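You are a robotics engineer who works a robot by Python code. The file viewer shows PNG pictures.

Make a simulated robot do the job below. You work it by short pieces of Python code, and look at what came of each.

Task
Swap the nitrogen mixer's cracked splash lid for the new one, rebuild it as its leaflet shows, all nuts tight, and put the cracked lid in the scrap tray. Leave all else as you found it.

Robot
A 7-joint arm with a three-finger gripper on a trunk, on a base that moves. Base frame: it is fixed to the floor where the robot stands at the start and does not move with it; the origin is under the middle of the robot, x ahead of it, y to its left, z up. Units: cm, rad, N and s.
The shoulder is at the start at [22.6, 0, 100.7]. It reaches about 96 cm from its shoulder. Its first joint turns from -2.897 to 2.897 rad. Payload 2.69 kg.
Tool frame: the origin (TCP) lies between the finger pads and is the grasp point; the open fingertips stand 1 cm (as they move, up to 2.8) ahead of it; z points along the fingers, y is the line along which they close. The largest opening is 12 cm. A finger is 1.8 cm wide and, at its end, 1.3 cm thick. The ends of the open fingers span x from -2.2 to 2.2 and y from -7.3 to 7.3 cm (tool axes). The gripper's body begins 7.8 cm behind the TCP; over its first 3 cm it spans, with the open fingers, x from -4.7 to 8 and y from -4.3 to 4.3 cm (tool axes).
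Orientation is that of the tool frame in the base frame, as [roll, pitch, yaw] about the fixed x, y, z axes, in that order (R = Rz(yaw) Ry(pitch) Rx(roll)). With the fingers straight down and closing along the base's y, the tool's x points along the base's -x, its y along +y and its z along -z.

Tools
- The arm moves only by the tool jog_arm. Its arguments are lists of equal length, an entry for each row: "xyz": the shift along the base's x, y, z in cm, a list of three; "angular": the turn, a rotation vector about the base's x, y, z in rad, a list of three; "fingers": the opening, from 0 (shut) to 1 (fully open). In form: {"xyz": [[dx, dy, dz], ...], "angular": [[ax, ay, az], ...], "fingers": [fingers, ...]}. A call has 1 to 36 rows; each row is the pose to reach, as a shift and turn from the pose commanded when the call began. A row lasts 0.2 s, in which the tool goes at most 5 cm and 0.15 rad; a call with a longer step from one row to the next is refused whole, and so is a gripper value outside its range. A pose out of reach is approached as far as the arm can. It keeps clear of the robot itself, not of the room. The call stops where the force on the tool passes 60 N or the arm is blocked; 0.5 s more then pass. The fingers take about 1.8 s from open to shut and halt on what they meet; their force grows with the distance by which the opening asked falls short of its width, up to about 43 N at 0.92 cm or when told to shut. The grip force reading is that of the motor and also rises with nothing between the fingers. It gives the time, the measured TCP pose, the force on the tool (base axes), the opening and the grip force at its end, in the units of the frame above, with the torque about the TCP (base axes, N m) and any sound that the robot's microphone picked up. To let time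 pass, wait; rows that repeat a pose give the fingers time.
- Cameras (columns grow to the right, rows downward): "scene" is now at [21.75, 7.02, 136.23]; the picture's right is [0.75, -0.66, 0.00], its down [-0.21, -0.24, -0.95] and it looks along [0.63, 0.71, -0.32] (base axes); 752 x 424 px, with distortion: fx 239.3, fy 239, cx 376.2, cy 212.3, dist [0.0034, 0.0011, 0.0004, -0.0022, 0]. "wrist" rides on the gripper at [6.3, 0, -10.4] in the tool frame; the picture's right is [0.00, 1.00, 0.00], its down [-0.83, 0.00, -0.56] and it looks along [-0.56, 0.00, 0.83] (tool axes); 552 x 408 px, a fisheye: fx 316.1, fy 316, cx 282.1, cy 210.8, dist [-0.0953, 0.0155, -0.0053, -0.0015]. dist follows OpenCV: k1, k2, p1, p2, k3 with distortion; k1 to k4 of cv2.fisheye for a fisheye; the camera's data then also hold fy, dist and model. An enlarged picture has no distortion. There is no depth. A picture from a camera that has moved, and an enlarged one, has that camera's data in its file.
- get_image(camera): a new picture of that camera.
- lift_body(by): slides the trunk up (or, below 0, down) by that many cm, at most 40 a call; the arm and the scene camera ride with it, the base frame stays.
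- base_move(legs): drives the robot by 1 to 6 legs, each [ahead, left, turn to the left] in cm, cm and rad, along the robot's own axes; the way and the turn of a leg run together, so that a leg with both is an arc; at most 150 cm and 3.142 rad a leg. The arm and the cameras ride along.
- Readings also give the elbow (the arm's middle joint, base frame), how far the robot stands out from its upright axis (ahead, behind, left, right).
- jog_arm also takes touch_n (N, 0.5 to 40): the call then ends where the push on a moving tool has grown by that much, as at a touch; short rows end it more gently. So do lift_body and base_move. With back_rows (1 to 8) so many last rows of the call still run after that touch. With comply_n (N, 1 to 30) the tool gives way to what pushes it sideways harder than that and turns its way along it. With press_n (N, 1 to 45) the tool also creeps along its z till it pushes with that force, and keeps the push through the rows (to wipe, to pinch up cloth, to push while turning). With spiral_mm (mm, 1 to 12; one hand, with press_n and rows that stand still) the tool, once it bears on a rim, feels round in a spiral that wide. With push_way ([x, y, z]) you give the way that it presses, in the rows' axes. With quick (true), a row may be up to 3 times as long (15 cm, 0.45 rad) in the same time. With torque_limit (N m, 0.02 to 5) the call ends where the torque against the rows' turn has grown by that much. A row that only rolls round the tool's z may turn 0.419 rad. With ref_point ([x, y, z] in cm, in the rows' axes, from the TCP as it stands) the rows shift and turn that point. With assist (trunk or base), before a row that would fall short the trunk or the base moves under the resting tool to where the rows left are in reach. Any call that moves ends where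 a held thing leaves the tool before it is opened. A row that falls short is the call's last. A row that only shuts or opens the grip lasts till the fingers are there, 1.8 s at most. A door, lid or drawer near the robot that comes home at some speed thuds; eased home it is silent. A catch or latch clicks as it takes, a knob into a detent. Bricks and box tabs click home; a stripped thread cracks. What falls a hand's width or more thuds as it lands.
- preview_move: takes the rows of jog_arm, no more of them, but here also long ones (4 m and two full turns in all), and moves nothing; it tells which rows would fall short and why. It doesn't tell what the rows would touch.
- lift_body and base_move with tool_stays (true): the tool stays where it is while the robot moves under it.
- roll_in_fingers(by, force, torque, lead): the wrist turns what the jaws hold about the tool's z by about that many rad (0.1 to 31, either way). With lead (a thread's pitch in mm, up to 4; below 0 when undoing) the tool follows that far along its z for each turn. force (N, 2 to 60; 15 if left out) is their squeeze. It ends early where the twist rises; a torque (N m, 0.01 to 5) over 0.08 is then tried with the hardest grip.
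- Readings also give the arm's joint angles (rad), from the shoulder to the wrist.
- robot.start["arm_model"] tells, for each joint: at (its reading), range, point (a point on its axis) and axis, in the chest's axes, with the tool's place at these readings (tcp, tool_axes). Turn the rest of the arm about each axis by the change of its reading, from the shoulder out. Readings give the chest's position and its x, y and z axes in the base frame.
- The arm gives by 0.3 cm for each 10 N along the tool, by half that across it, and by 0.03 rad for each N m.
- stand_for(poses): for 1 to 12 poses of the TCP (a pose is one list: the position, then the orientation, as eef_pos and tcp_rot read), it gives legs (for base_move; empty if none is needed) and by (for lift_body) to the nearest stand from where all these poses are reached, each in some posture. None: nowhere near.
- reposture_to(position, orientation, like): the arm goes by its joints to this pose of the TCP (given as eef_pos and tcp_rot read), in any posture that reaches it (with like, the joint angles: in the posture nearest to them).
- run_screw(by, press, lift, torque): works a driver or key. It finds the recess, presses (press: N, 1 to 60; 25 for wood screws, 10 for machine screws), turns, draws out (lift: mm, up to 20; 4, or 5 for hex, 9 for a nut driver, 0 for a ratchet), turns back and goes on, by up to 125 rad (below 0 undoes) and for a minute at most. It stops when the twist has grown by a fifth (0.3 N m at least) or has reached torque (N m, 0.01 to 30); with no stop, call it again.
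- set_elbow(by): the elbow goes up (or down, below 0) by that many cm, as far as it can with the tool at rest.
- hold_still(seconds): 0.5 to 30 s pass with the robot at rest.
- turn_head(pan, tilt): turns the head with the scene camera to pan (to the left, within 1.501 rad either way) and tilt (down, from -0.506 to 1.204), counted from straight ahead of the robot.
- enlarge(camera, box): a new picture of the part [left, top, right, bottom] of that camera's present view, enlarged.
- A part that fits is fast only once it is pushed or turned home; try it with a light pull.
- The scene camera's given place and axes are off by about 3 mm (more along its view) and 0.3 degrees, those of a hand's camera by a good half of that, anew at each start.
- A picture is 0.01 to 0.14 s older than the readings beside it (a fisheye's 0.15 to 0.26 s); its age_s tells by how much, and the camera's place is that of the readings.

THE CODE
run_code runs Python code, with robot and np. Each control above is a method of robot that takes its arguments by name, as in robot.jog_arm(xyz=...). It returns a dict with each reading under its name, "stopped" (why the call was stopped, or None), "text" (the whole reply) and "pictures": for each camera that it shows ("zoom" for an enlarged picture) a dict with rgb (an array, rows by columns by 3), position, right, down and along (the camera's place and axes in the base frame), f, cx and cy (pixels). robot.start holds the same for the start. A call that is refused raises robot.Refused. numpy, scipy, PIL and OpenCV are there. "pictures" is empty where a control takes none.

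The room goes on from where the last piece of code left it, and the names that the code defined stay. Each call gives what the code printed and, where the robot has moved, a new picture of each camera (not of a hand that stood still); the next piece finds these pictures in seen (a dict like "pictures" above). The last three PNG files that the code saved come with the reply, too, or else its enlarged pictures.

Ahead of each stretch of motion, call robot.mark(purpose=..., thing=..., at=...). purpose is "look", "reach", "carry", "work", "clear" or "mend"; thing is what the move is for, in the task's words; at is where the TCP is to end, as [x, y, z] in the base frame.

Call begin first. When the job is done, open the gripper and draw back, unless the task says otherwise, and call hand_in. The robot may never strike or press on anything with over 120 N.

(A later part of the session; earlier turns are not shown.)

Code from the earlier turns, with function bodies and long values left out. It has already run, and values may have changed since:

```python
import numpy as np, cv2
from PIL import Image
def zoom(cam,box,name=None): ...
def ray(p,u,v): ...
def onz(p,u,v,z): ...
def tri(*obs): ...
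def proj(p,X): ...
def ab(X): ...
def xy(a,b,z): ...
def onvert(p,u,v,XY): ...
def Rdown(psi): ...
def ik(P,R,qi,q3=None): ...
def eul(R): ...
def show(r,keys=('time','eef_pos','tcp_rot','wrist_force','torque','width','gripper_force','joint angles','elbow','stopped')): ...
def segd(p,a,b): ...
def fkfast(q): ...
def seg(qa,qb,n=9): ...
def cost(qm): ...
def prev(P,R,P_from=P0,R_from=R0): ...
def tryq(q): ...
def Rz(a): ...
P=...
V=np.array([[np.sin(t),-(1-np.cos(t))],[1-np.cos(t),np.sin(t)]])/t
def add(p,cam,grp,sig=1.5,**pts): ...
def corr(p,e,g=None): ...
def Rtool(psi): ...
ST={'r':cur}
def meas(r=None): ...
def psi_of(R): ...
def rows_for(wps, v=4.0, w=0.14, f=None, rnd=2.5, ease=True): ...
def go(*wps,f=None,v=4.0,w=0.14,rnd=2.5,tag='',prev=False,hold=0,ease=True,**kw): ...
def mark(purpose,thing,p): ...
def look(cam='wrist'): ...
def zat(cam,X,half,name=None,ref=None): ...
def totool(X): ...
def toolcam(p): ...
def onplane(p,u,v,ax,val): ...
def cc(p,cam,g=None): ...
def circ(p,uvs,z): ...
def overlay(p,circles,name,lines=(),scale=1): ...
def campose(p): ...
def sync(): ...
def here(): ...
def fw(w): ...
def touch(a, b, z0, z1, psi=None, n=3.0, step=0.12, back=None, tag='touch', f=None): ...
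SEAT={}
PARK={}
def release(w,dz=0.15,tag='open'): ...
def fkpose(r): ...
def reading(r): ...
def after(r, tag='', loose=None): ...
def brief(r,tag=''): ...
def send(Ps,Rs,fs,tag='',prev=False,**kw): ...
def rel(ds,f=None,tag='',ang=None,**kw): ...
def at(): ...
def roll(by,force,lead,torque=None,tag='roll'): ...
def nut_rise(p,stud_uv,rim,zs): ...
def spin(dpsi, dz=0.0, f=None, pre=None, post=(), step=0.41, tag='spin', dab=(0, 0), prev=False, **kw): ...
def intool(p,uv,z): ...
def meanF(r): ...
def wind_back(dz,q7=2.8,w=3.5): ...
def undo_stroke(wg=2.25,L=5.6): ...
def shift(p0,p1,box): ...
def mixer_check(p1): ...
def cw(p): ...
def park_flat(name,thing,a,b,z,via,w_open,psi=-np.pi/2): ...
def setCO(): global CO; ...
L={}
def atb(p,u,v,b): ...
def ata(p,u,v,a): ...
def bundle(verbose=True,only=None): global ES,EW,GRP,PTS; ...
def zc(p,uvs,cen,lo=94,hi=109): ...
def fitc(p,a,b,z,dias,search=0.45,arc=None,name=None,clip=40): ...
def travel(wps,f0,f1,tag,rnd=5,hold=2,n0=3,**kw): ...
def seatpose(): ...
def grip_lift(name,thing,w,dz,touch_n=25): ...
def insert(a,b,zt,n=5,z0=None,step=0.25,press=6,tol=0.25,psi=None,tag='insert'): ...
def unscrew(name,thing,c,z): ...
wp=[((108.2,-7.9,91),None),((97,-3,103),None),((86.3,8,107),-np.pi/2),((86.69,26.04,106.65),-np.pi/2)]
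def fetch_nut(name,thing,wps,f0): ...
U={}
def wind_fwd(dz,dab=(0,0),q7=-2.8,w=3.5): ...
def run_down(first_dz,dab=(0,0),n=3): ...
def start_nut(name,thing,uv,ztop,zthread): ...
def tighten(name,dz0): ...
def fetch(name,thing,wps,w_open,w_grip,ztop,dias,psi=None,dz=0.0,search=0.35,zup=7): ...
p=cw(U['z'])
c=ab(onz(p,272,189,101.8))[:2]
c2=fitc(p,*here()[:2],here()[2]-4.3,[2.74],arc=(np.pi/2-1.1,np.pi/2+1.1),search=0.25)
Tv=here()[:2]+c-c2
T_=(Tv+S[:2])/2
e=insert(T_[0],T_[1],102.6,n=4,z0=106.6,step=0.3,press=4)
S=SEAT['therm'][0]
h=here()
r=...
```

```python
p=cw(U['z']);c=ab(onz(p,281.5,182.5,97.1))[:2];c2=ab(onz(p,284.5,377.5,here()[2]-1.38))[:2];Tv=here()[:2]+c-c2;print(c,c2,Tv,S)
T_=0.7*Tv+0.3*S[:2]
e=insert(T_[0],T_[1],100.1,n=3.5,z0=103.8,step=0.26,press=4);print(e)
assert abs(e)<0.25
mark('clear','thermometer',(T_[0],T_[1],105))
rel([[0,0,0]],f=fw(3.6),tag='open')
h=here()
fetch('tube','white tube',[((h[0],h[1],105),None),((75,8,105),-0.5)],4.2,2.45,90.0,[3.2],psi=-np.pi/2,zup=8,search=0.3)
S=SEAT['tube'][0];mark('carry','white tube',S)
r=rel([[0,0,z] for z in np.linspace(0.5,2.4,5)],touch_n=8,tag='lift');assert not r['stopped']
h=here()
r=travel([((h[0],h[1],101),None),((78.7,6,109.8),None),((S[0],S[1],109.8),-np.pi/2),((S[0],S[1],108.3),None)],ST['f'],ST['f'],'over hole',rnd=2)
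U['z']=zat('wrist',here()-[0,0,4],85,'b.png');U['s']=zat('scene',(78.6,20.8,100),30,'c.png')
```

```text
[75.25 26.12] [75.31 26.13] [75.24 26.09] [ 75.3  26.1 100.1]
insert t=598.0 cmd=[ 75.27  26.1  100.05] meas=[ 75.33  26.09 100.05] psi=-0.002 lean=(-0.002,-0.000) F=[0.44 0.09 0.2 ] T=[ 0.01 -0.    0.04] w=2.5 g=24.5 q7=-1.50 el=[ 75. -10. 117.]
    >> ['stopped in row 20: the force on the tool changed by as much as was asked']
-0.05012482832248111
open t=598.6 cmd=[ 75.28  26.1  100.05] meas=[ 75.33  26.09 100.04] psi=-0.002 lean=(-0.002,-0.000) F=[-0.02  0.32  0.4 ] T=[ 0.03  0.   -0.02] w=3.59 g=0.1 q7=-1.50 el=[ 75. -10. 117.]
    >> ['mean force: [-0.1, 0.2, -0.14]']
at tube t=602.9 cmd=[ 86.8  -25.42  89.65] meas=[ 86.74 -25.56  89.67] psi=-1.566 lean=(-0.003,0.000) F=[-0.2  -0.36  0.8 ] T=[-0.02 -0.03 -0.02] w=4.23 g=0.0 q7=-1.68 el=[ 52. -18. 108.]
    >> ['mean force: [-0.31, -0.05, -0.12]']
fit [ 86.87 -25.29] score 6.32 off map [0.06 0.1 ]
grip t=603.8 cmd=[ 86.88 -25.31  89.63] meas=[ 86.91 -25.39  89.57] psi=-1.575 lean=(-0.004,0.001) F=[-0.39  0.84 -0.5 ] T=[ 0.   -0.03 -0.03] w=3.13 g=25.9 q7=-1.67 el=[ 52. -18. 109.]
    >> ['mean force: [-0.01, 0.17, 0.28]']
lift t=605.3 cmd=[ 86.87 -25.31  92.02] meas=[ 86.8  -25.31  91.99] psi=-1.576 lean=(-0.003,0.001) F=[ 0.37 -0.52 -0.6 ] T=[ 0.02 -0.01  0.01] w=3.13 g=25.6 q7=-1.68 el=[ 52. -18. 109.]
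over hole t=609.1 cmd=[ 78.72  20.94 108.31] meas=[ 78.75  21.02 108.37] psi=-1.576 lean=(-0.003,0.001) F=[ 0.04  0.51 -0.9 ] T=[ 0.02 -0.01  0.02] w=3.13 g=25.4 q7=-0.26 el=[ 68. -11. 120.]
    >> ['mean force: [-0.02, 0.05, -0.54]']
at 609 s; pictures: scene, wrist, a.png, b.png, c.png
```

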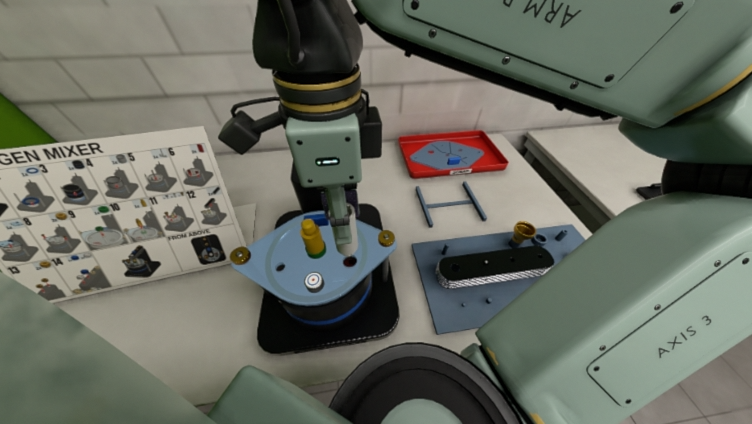

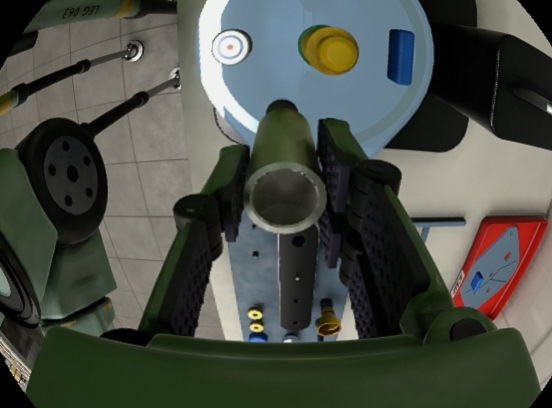

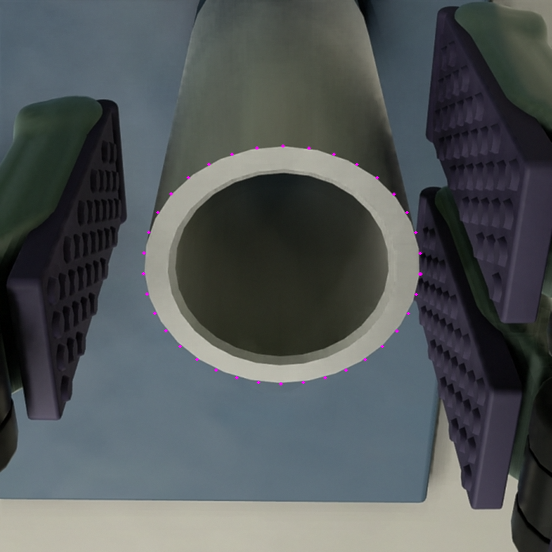

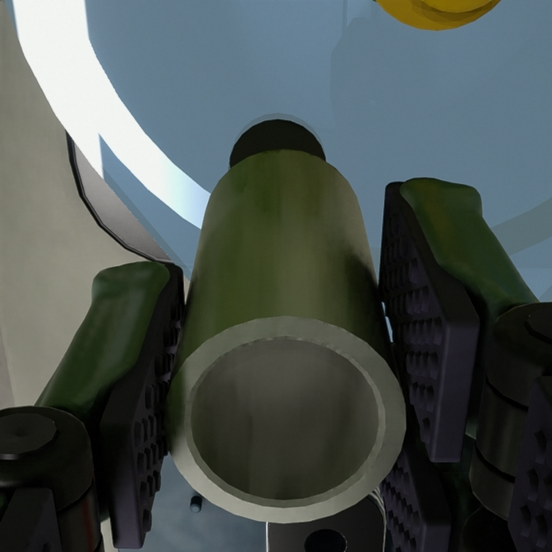

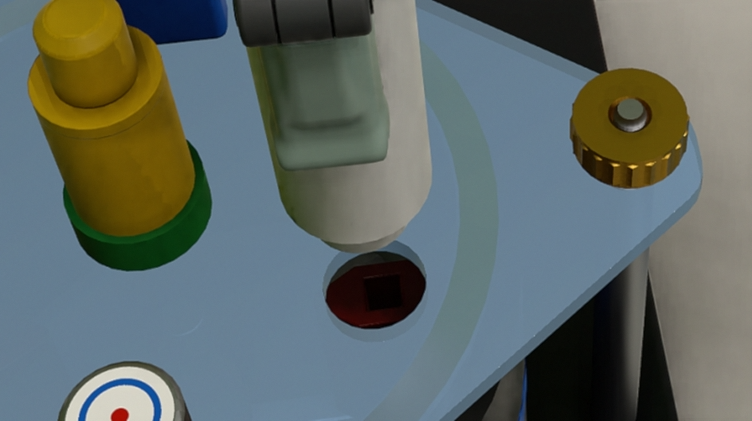

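```python
p=cw(U['z']);arc=(np.pi/2-1.2,np.pi/2+1.2)
c=fitc(p,S[0],S[1],97.1,[2.32],arc=arc,search=0.3,name='b.png');c2=fitc(p,*here()[:2],here()[2]-7.2,[3.17],arc=(0.4,np.pi-0.4),search=0.3,name='c.png');Tv=here()[:2]+c-c2;print(Tv,S)
assert np.linalg.norm(Tv-S[:2])<0.3
T_=0.6*Tv+0.4*S[:2]
e=insert(T_[0],T_[1],104.3,n=4,z0=106.2,step=0.24,press=4);print(e)
assert abs(e)<0.25
mark('clear','white tube',(T_[0],T_[1],109))
rel([[0,0,0]],f=fw(4.2),tag='open')
h=here()
fetch('fun','brass funnel',[((h[0],h[1],109.5),None),((79,8,108),None)],5.3,3.6,87.55,[4.3],psi=-np.pi/2,zup=8,search=0.3)
S=SEAT['fun'][0];mark('carry','brass funnel',S)
r=rel([[0,0,z] for z in np.linspace(0.5,2.9,6)],touch_n=8,tag='lift');assert not r['stopped']
h=here()
wp=[((h[0],h[1],100),None),((78.5,7,113.6),None),((78.5,S[1],113.6),-np.pi/2),((S[0],S[1],106.6),None)]
go(*wp,rnd=2,prev=True)
r=travel(wp,ST['f'],ST['f'],'over hole',rnd=2)
U['z']=zat('wrist',here()-[0,0,3],85,'a.png')
```

```text
fit [78.68 20.95] score 6.32 off map [-0.03  0.02]
fit [78.74 20.91] score 6.11 off map [ 0.02 -0.03]
[78.66 20.98] [ 78.71  20.93 104.3 ]
insert t=611.7 cmd=[ 78.69  20.95 105.41] meas=[ 78.73  20.93 105.41] psi=-1.575 lean=(-0.004,0.001) F=[ 0.4  -0.42  0.5 ] T=[ 0.   -0.03  0.02] w=3.13 g=25.4 q7=-0.25 el=[ 68. -12. 119.]
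    >> ['stopped in row 10: the force on the tool changed by as much as was asked']
settle t=613.8 cmd=[ 78.71  20.98 105.28] meas=[ 78.71  20.98 105.44] psi=-1.575 lean=(-0.001,0.001) F=[-0.85 -0.8   5.1 ] T=[-0.03 -0.08  0.  ] w=3.13 g=25.5 q7=-0.25 el=[ 68. -12. 119.]
    >> ['mean force: [0.1, -0.27, 3.36]']
1.1363176818405947
Traceback (most recent call last):
  File "code119", line 6, in <module>
    assert abs(e)<0.25
           ^^^^^^^^^^^
AssertionError
at 614 s; pictures: scene, wrist, b.png, c.png
```

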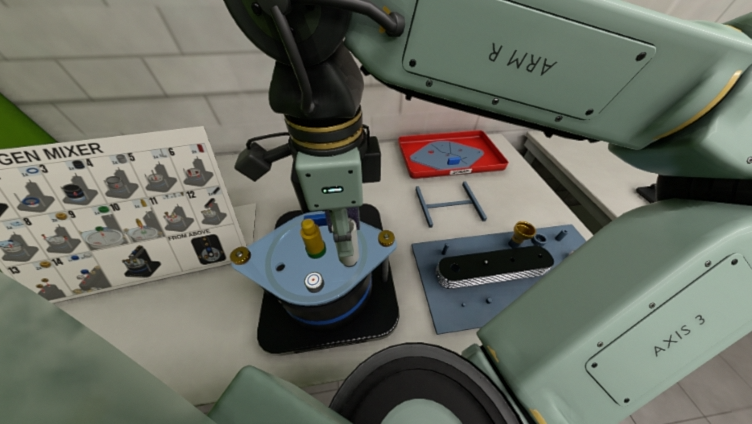

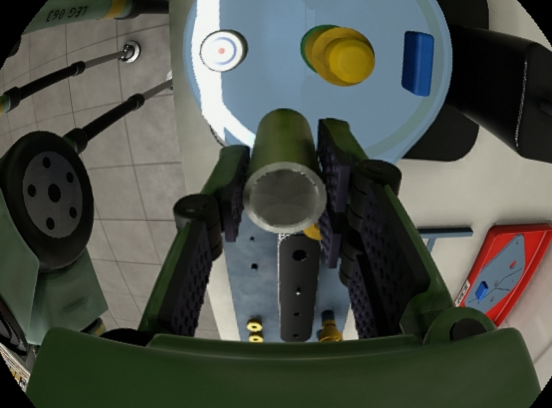

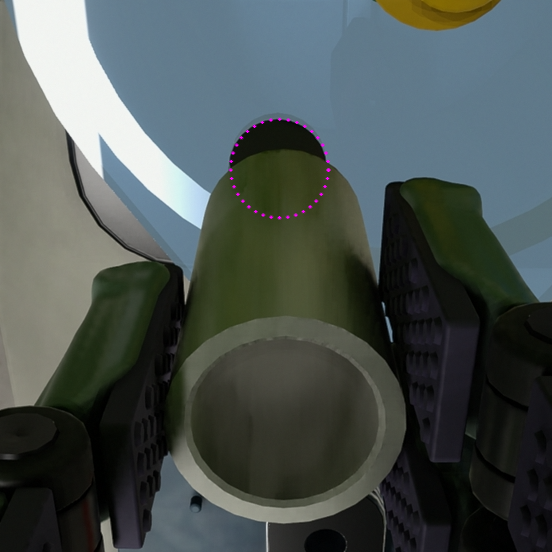

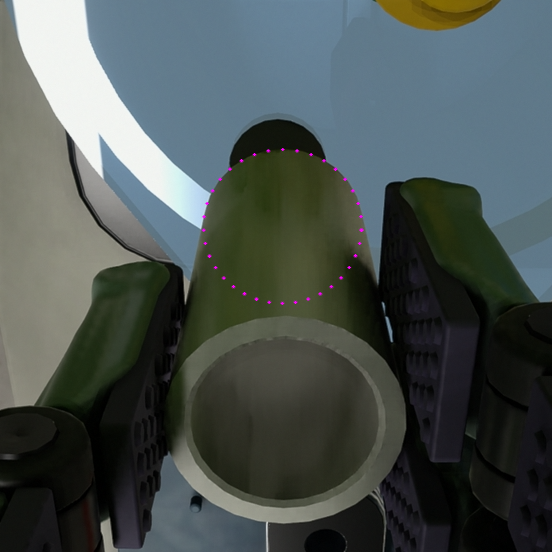

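```python
U['s2']=zat('scene',(78.65,20.9,97.5),16,'c.png')
U['z2']=zat('wrist',here()-[0,0,6],60,'a.png')
overlay(cc(U['s2'],'s'),[(78.62,20.85,97.1,2.35)],'b.png')
```

```text
at 614 s; pictures: c.png, a.png, b.png
```

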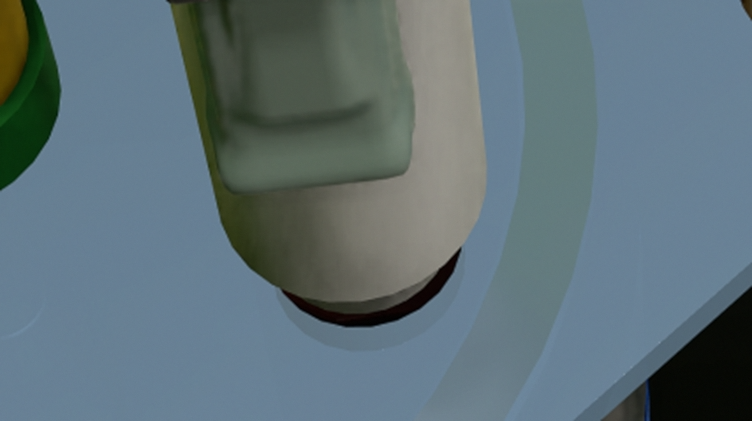

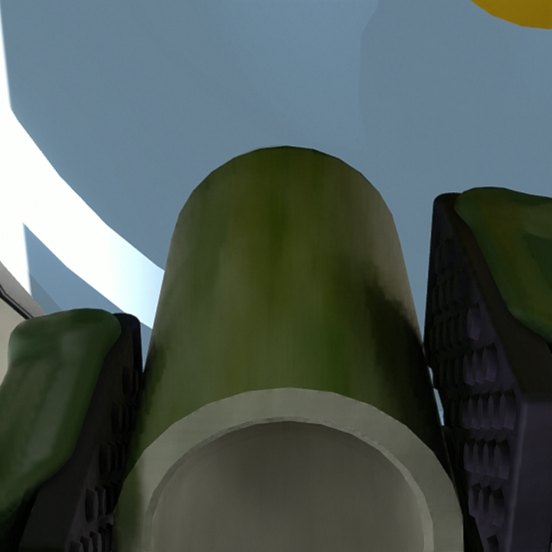

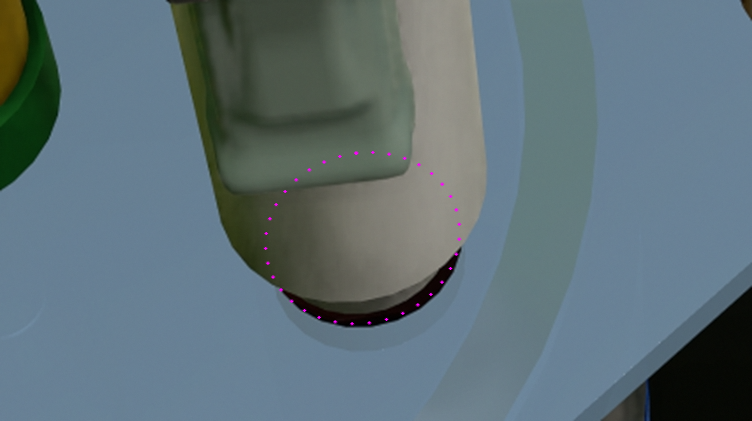

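```python
mark('mend','white tube',(78.6,20.88,104.3))
r=rel([[-0.05,-0.04,0],[-0.1,-0.08,0]]+[[-0.13,-0.1,0]]*9,press_n=5,tag='slide')
U['s2']=zat('scene',(78.65,20.9,97.5),16,'c.png')
```

```text
slide t=616.1 cmd=[ 78.55  20.87 104.11] meas=[ 78.51  20.86 104.23] psi=-1.575 lean=(-0.002,0.001) F=[0.09 0.7  4.2 ] T=[-0.06  0.01 -0.01] w=3.13 g=25.8 q7=-0.24 el=[ 68. -13. 118.]
    >> ['mean force: [-0.12, -0.1, 0.19]']
at 616 s; pictures: scene, wrist, c.png
```

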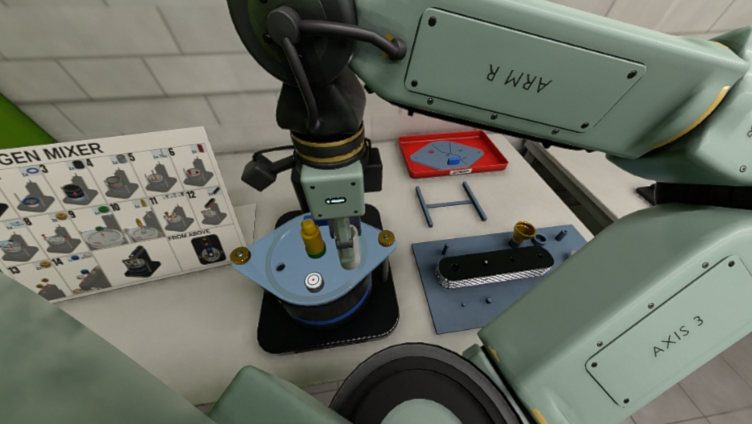

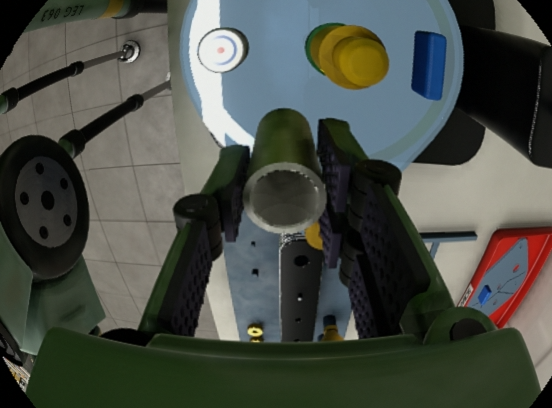

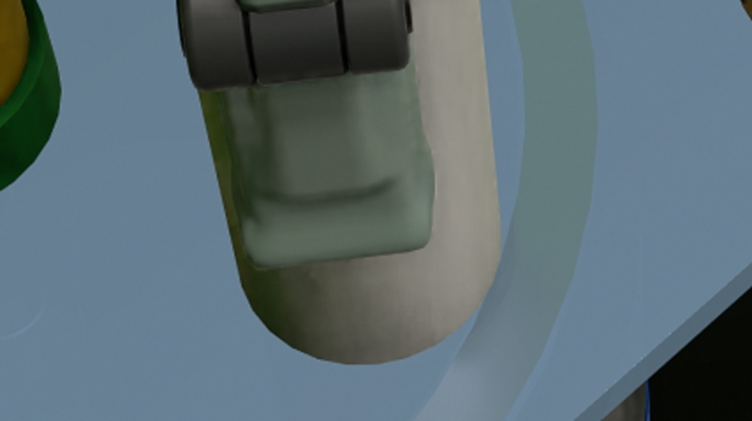

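```python
mark('clear','white tube',(78.55,20.87,109))
rel([[0,0,0.1]],f=fw(4.2),tag='open')
h=here()
fetch('fun','brass funnel',[((h[0],h[1],109.5),None),((79,8,108),None)],5.3,3.6,87.55,[4.3],psi=-np.pi/2,zup=8,search=0.3)
S=SEAT['fun'][0];mark('carry','brass funnel',S)
r=rel([[0,0,z] for z in np.linspace(0.5,2.9,6)],touch_n=8,tag='lift');assert not r['stopped']
h=here()
wp=[((h[0],h[1],100),None),((78.5,7,113.6),None),((78.5,S[1],113.6),-np.pi/2),((S[0],S[1],107),None)]
assert 'every row' in go(*wp,rnd=2,prev=True)
r=travel(wp,ST['f'],ST['f'],'over hole',rnd=2)
U['z']=zat('wrist',here()-[0,0,3],85,'b.png');U['s']=zat('scene',(79,31.6,99.5),28,'c.png')
```

```text
open t=617.1 cmd=[ 78.51  20.87 104.13] meas=[ 78.44  20.86 104.07] psi=-1.575 lean=(-0.003,0.001) F=[-0.51  0.04 -0.2 ] T=[ 0.02  0.02 -0.01] w=4.19 g=0.1 q7=-0.24 el=[ 68. -13. 118.]
at fun t=621.1 cmd=[ 86.84 -18.86  88.23] meas=[ 86.84 -18.92  88.22] psi=-1.565 lean=(0.004,-0.000) F=[-0.2   0.78 -0.2 ] T=[0.02 0.   0.01] w=5.33 g=0.0 q7=-1.50 el=[ 51. -18. 108.]
    >> ['mean force: [0.16, 0.02, -0.54]']
fit [ 86.77 -18.88] score 6.32 off map [-0.06 -0.04]
grip t=622.7 cmd=[ 86.76 -18.87  88.24] meas=[ 86.7  -18.83  88.24] psi=-1.565 lean=(0.006,-0.001) F=[-0.4   0.42  0.  ] T=[-0.02  0.01 -0.01] w=4.3 g=26.3 q7=-1.50 el=[ 51. -18. 108.]
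    >> ['mean force: [0.14, -0.22, -0.14]']
lift t=624.3 cmd=[ 86.75 -18.88  91.15] meas=[ 86.74 -18.94  91.19] psi=-1.565 lean=(0.005,-0.000) F=[-0.34 -0.84 -0.9 ] T=[ 0.   -0.03  0.  ] w=4.3 g=26.2 q7=-1.51 el=[ 51. -18. 110.]
 20 rows: every row is in reach
over hole t=629.0 cmd=[ 79.11  31.78 107.01] meas=[ 79.12  31.85 107.  ] psi=-1.566 lean=(-0.005,0.001) F=[-0.39  0.11 -1.7 ] T=[0.01 0.02 0.04] w=4.3 g=25.8 q7=0.12 el=[ 81.  -2. 119.]
    >> ['mean force: [-0.03, 0.07, -1.22]']
at 629 s; pictures: scene, wrist, a.png, b.png, c.png
```

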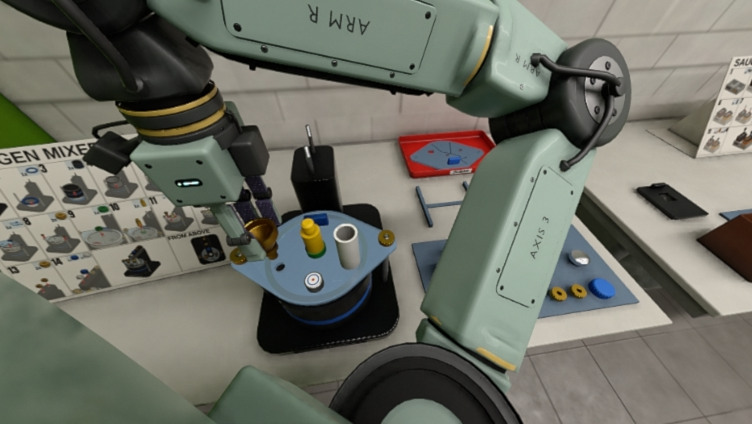

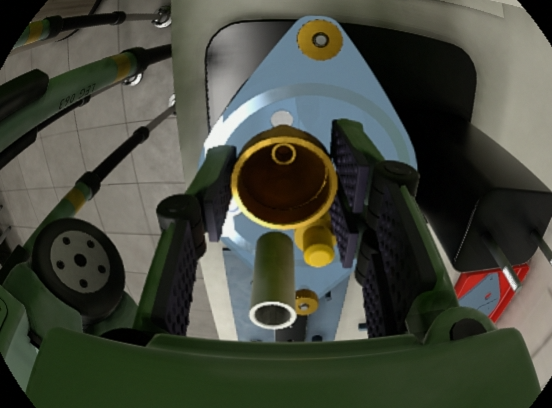

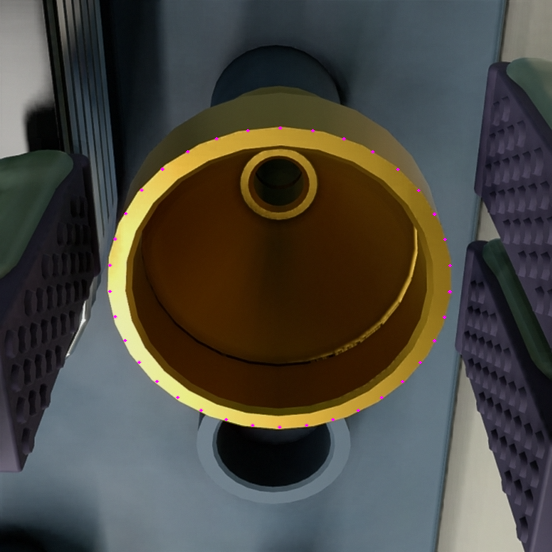

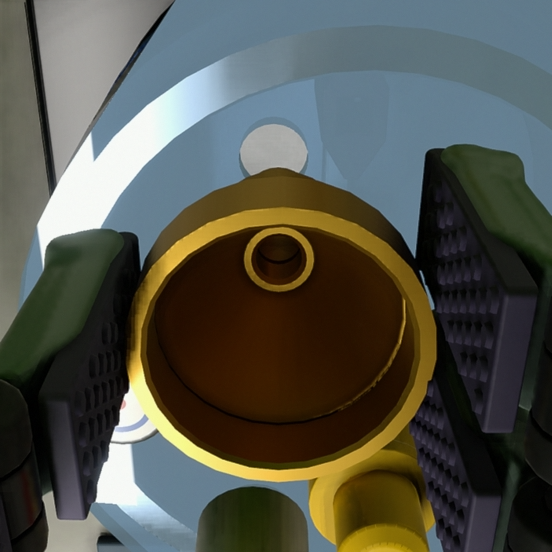

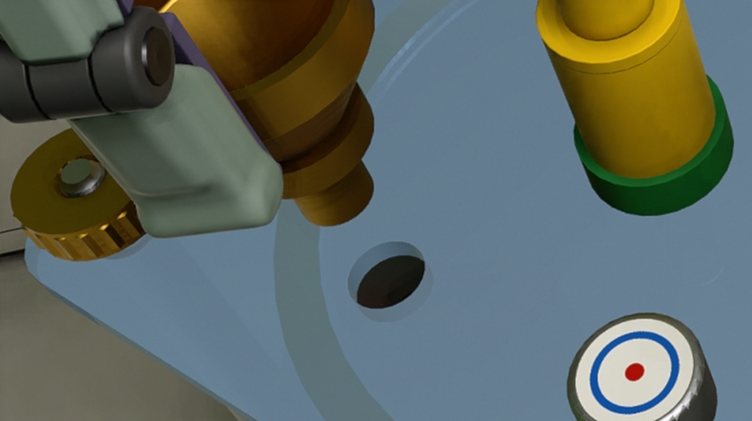

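```python
p=cw(U['z'])
c=circ(p,[(239,158),(308,158),(273.5,124),(249,134),(298,134)],97.1);print(c)
c2=fitc(p,*here()[:2],here()[2]-0.7,[4.3],search=0.3)
c3=fitc(p,*here()[:2],here()[2]-5.0,[2.45],arc=(np.pi/2-0.3,np.pi/2+0.3),search=0.3,name='a.png')
for dz in (3.2,3.6,4.0): print(circ(p,[(244,259),(314,259),(279,226),(279,292)],here()[2]-dz))
ps=cc(U['s'],'s');print('scene hole',circ(ps,[(348,285),(425,265),(395,241),(375,309)],97.1),'stem',[circ(ps,[(300,207),(374,186),(330,226),(358,214)],here()[2]-dz) for dz in (6.8,7.1)])
Tv=here()[:2]+c[:2]-c2;print(Tv,S)
```

```text
[79.02 31.65 97.1   1.54  0.  ]
fit [79.13 31.77] score 6.16 off map [ 0.02 -0.01]
fit [79.16 31.8 ] score 6.32 off map [0.05 0.02]
[ 79.12  32.15 103.81   1.12   0.  ]
[ 79.12  31.97 103.41   1.16   0.  ]
[ 79.12  31.8  103.01   1.19   0.  ]
scene hole [79.   31.62 97.1   1.55  0.  ] stem [array([ 79.06,  31.65, 100.21,   1.39,   0.01]), array([79.26, 31.77, 99.91,  1.4 ,  0.01])]
[79.   31.66] [ 79.11  31.77 102.11]
at 629 s; pictures: a.png
```

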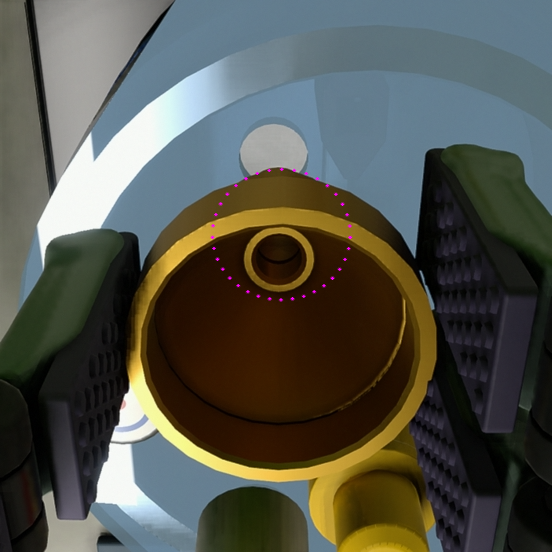

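```python
e=insert(78.98,31.64,102.11,n=4,z0=104.5,step=0.24,press=4);print(e)
assert abs(e)<0.25
mark('clear','brass funnel',(79,31.65,109))
rel([[0,0,0]],f=fw(5.3),tag='open')
h=here();P,ps=PARK['arm'];mark('reach',"mixer's arm",P)
travel([((h[0],h[1],110),None),((79.5,8,109.5),None),((P[0],P[1],93),-np.pi/2),((P[0],P[1],P[2]),None)],ST['f'],fw(6.8),'at arm',n0=5,rnd=2.5)
V={};V['p']=zoom('wrist',[195,80,375,200],'a.png');V['h']=zat('wrist',here()+[0,-4.3,0.9],90,'b.png')
Image.fromarray(L['in_p']['rgb']).save('c.png')
```

```text
insert t=631.5 cmd=[ 79.01  31.64 104.09] meas=[ 79.11  31.63 104.09] psi=-1.565 lean=(-0.002,0.001) F=[ 0.8  -0.85  0.6 ] T=[ 0.01 -0.    0.  ] w=4.3 g=25.6 q7=0.13 el=[ 81.  -3. 118.]
    >> ['stopped in row 10: the force on the tool changed by as much as was asked']
settle t=634.1 cmd=[ 78.97  31.67 103.93] meas=[ 78.97  31.68 104.02] psi=-1.565 lean=(-0.002,0.000) F=[ 0.09 -0.44  3.2 ] T=[-0.03 -0.01  0.02] w=4.3 g=25.8 q7=0.13 el=[ 81.  -3. 118.]
    >> ['mean force: [0.64, 0.17, 2.95]']
1.9148018950006502
Traceback (most recent call last):
  File "code124", line 2, in <module>
    assert abs(e)<0.25
           ^^^^^^^^^^^
AssertionError
at 634 s; pictures: scene, wrist
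```

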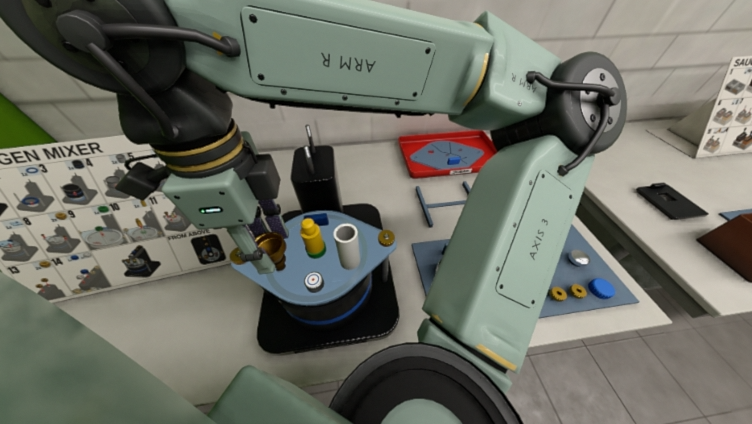

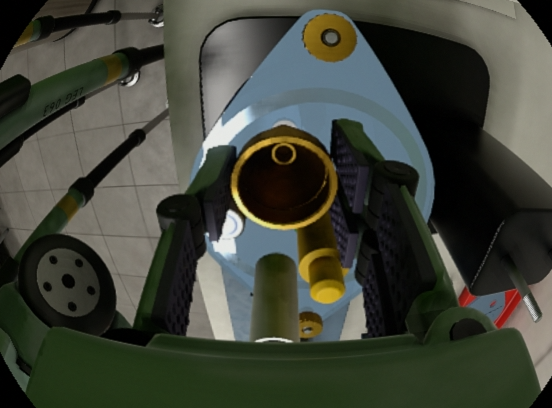

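```python
U['s2']=zat('scene',(79,31.6,97.5),14,'c.png')
U['z2']=zat('wrist',here()-[0,0,6.5],35,'a.png')
```

```text
at 634 s; pictures: c.png, a.png
```

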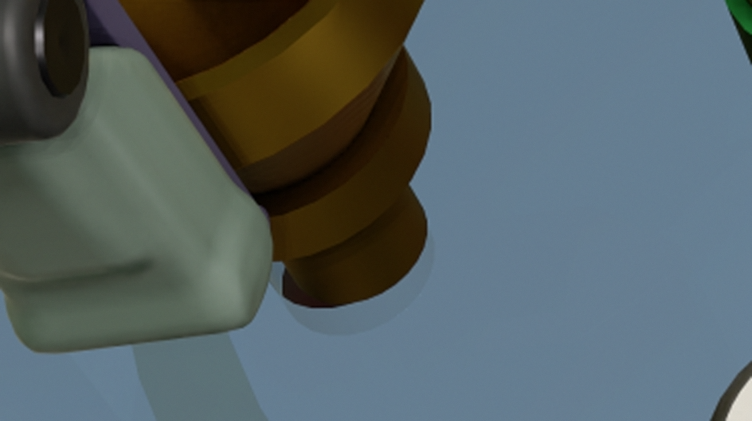

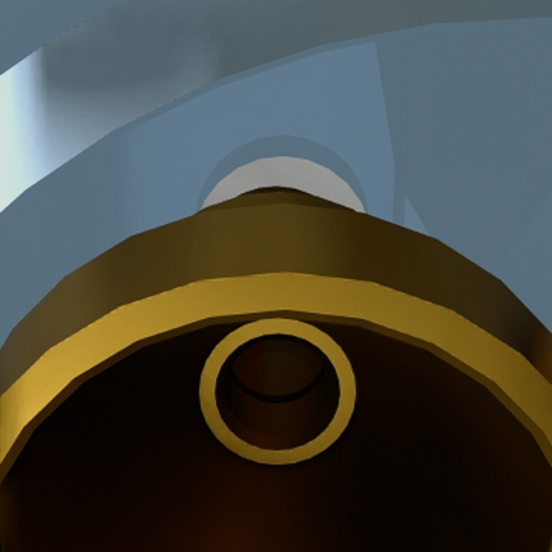

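```python
mark('mend','brass funnel',(79.02,31.82,102.1))
r=rel([[0.015,0.06,0],[0.03,0.12,0]]+[[0.04,0.16,0]]*12,press_n=5,tag='slide')
U['s2']=zat('scene',(79,31.6,97.5),14,'c.png')
```

```text
slide t=637.1 cmd=[ 79.04  31.87 104.  ] meas=[ 79.06  31.91 104.11] psi=-1.565 lean=(-0.002,0.001) F=[-0.97 -0.14  3.4 ] T=[-0.01  0.    0.03] w=4.3 g=25.3 q7=0.13 el=[ 81.  -3. 118.]
    >> ['mean force: [-0.43, 0.29, 4.01]']
at 637 s; pictures: scene, wrist, c.png
```

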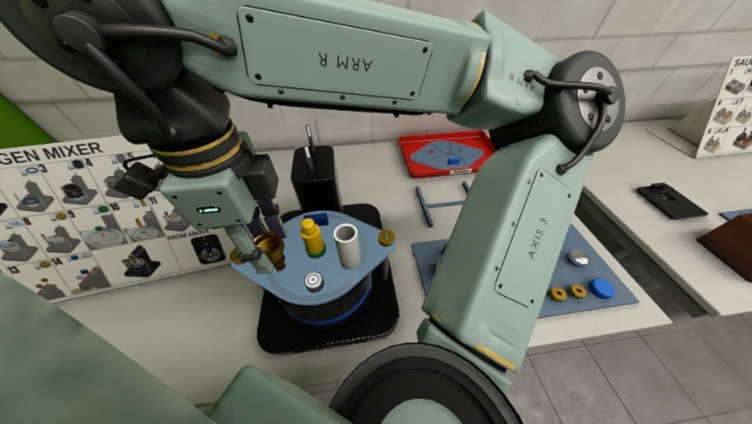

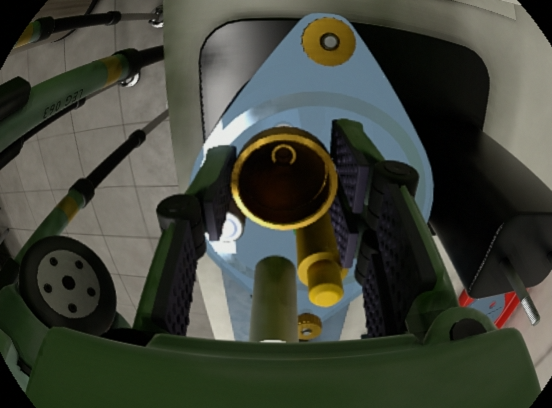

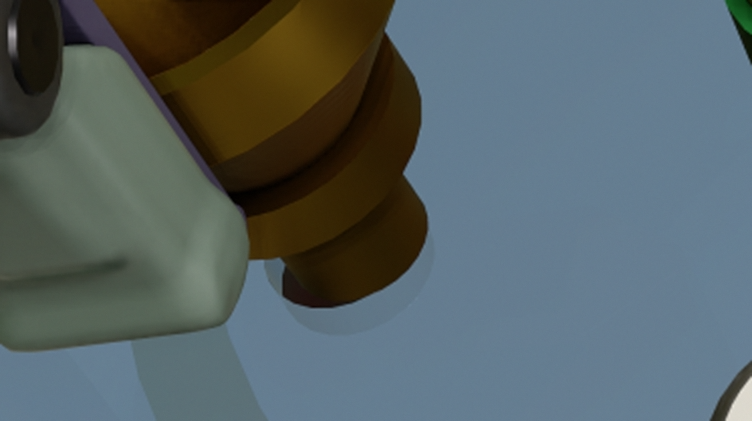

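```python
U['z3']=zat('wrist',here()-[0,0,6.5],35,'a.png')
ps=cc(U['s2'],'s')
hole=circ(ps,[(283,290),(320,308),(370,297),(290,302)],97.1);print('hole',hole,circ(cc(U['s'],'s'),[(348,285),(425,265),(395,241),(375,309)],97.1))
overlay(ps,[(79.0,31.62,97.1,1.55),(79.0,31.45,97.1,1.4)],'b.png')
```

```text
hole [78.89 31.58 97.1   1.36  0.02] [79.   31.62 97.1   1.55  0.  ]
at 637 s; pictures: a.png, b.png
```

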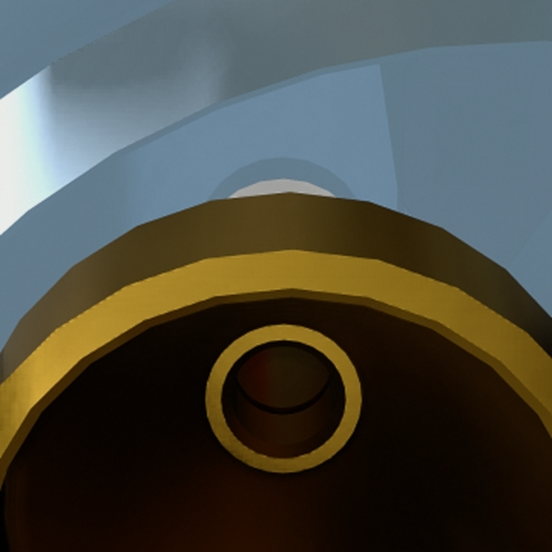

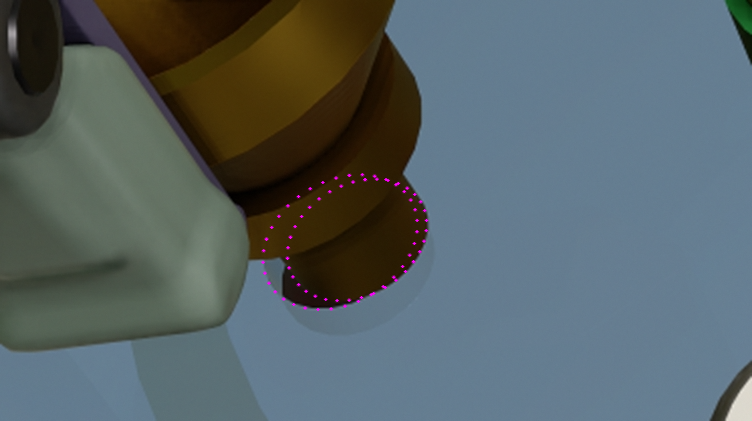

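```python
r=rel([[0,0,0.2],[0,0,0.35]]+[[0,0,0.35]]*3,tag='unload')
U['s3']=zat('scene',(79,31.6,97.5),14,'c.png');U['z4']=zat('wrist',here()-[0,0,6.5],35,'a.png')
overlay(cc(U['s3'],'s'),[(79.0,31.62,97.1,1.55),(79.0,31.62,97.1+at()[2]-104.08,1.4)],'b.png')
```

```text
unload t=638.2 cmd=[ 79.07  31.87 104.29] meas=[ 79.13  31.86 104.23] psi=-1.565 lean=(-0.003,0.001) F=[-0.88 -0.17 -0.7 ] T=[ 0.    0.01 -0.04] w=4.3 g=25.4 q7=0.13 el=[ 81.  -3. 118.]
    >> ['mean force: [0.08, -0.15, -0.99]']
at 638 s; pictures: scene, wrist, c.png, a.png, b.png
```

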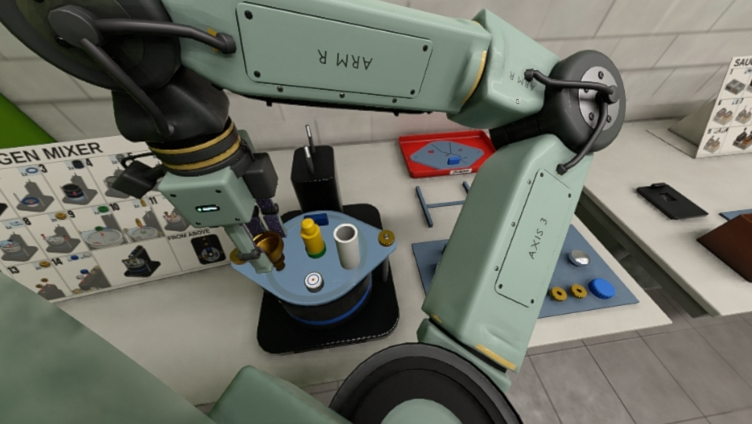

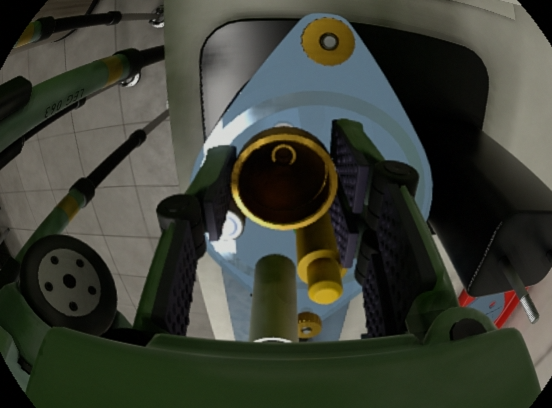

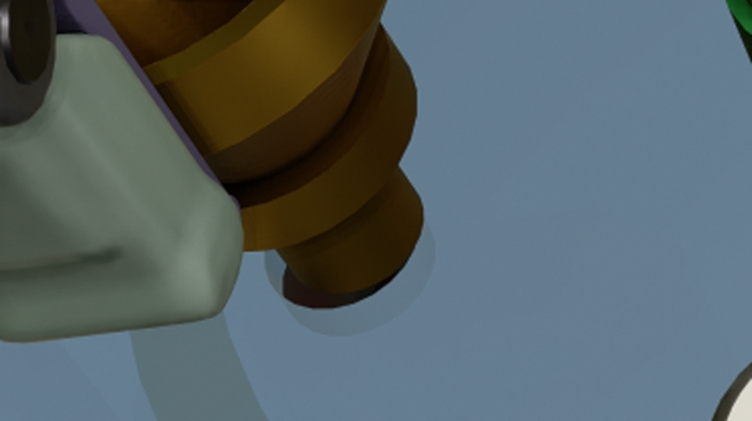

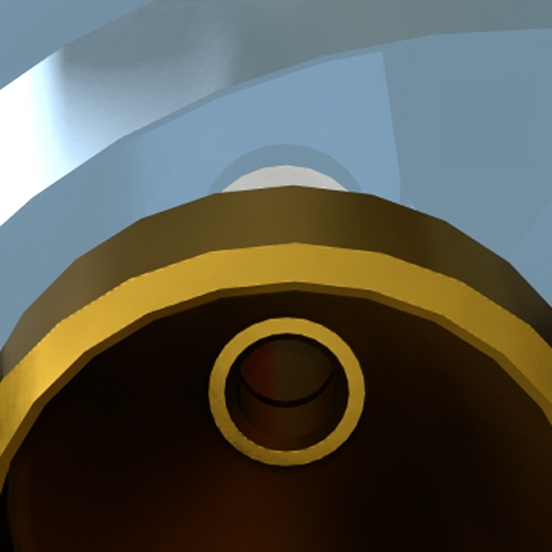

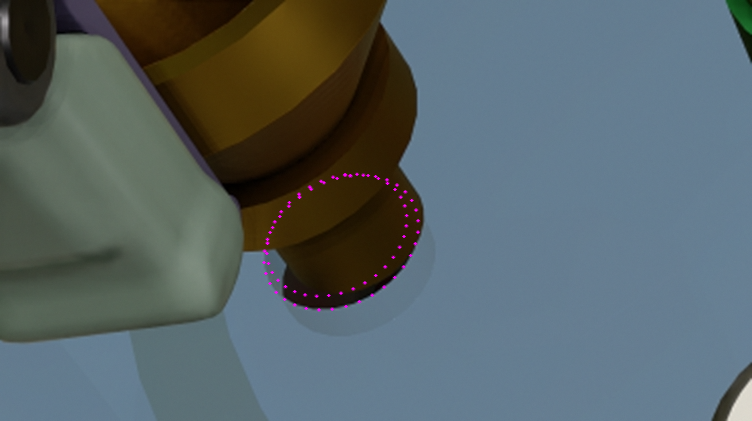

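```python
ds=[[-0.02,0.1,0],[-0.04,0.19,0],[-0.04,0.19,0],[-0.04,0.19,-0.15],[-0.04,0.19,-0.35],[-0.04,0.18,-0.55],[-0.04,0.16,-0.75]]
ds+=[[-0.05,0.16-0.32*s,-0.75-1.45*s] for s in np.linspace(0,1,8)[1:]]+[[-0.05,-0.16,-2.35],[-0.05,-0.16,-2.5]]
r=rel(ds,touch_n=4,tag='insert')
U['s3']=zat('scene',(79,31.6,98.5),22,'c.png');U['z4']=zat('wrist',here()-[0,0,2],80,'a.png')
```

```text
insert t=639.9 cmd=[ 79.    31.81 104.05] meas=[ 78.97  32.03 104.05] psi=-1.565 lean=(-0.002,0.001) F=[-1.09  0.2   0.  ] T=[ 0.06 -0.03 -0.03] w=4.3 g=25.6 q7=0.13 el=[ 81.  -3. 118.]
    >> ['stopped in row 6: the force on the tool changed by as much as was asked']
at 640 s; pictures: scene, wrist, c.png, a.png
```

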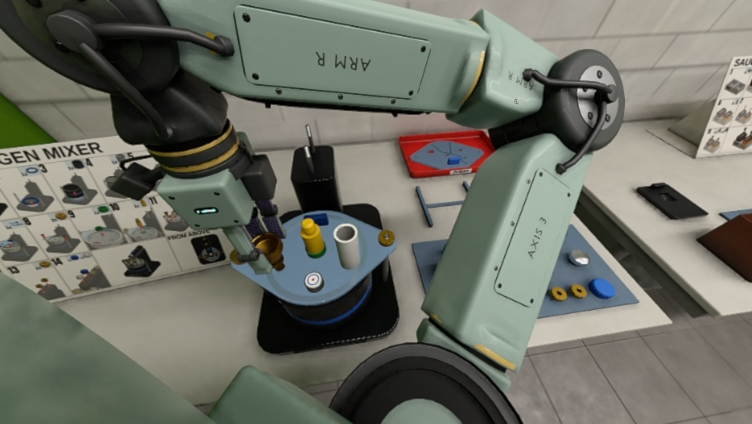

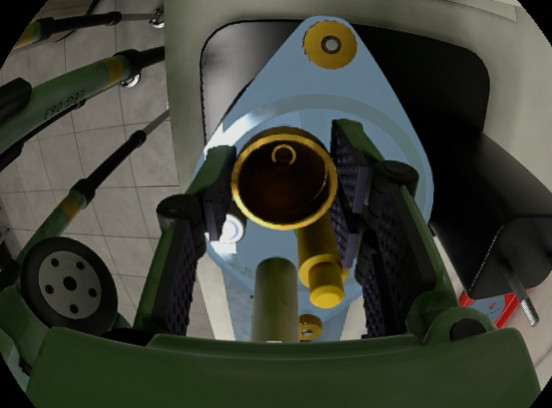

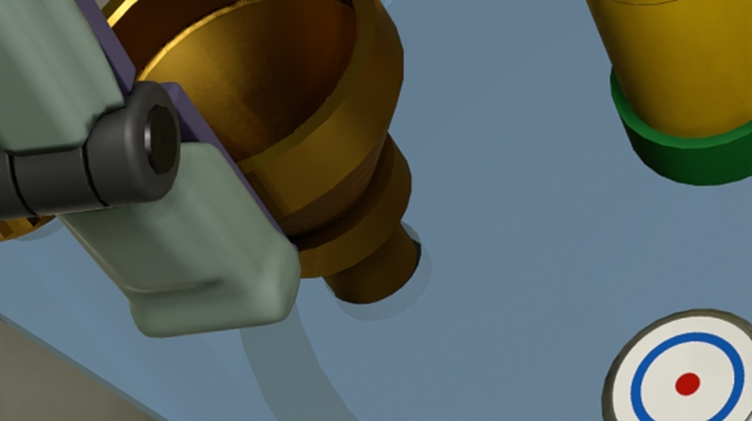

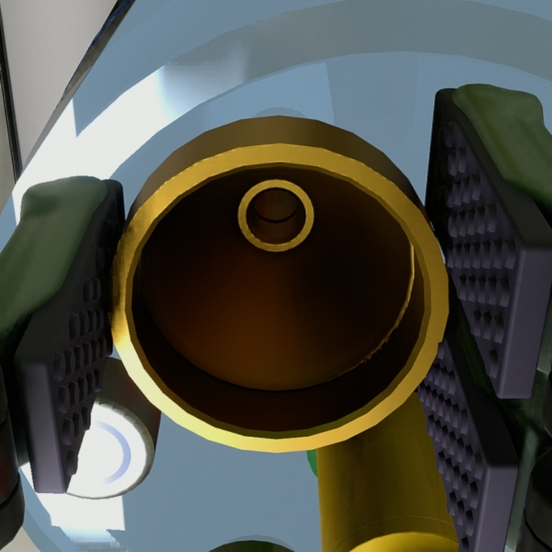

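```python
ST['P']=xy(79.02,32.05,104.05)
U['s4']=zat('scene',(79,31.6,97.3),9,'c.png')
im=U['s4']['rgb'].astype(float);Image.fromarray(np.clip(255*(im/160)**0.6,0,255).astype(np.uint8)).save('a.png')
overlay(cc(U['s4'],'s'),[(79.0,31.62,97.1,1.55)],'b.png')
```

```text
at 640 s; pictures: c.png, a.png, b.png
```

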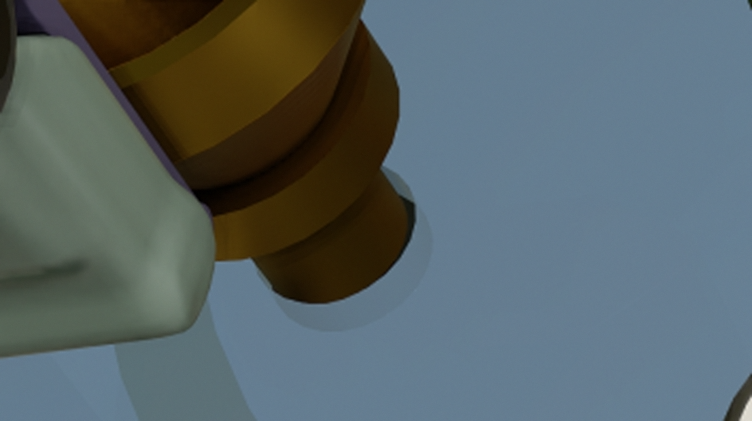

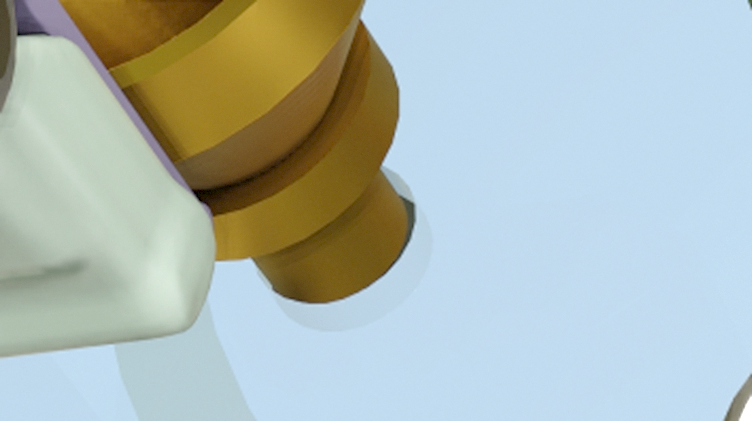

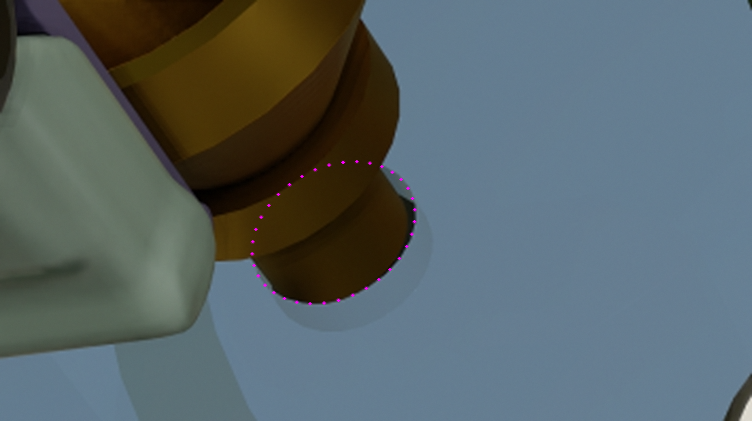

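```python
ds=[[0.05,-0.01,0.12],[0.1,-0.02,0.12],[0.1,-0.02,0.05],[0.1,-0.02,-0.12],[0.1,-0.03,-0.3],[0.09,-0.04,-0.5]]
ds+=[[0.08,-0.04-0.3*s,-0.5-1.45*s] for s in np.linspace(0,1,8)[1:]]+[[0.08,-0.34,-2.1],[0.08,-0.34,-2.25]]
r=rel(ds,touch_n=4,tag='insert')
U['s3']=zat('scene',(79,31.6,98.5),22,'c.png');U['z4']=zat('wrist',at()-[0,0,2],80,'a.png')
```

```text
insert t=643.6 cmd=[ 79.13  31.68 102.19] meas=[ 79.19  31.63 102.19] psi=-1.566 lean=(-0.001,0.001) F=[-0.04  0.22  1.2 ] T=[ 0.02 -0.01 -0.01] w=4.3 g=24.8 q7=0.13 el=[ 81.  -3. 117.]
    >> ['stopped in row 15: the force on the tool changed by as much as was asked']
at 644 s; pictures: scene, wrist, c.png, a.png
```

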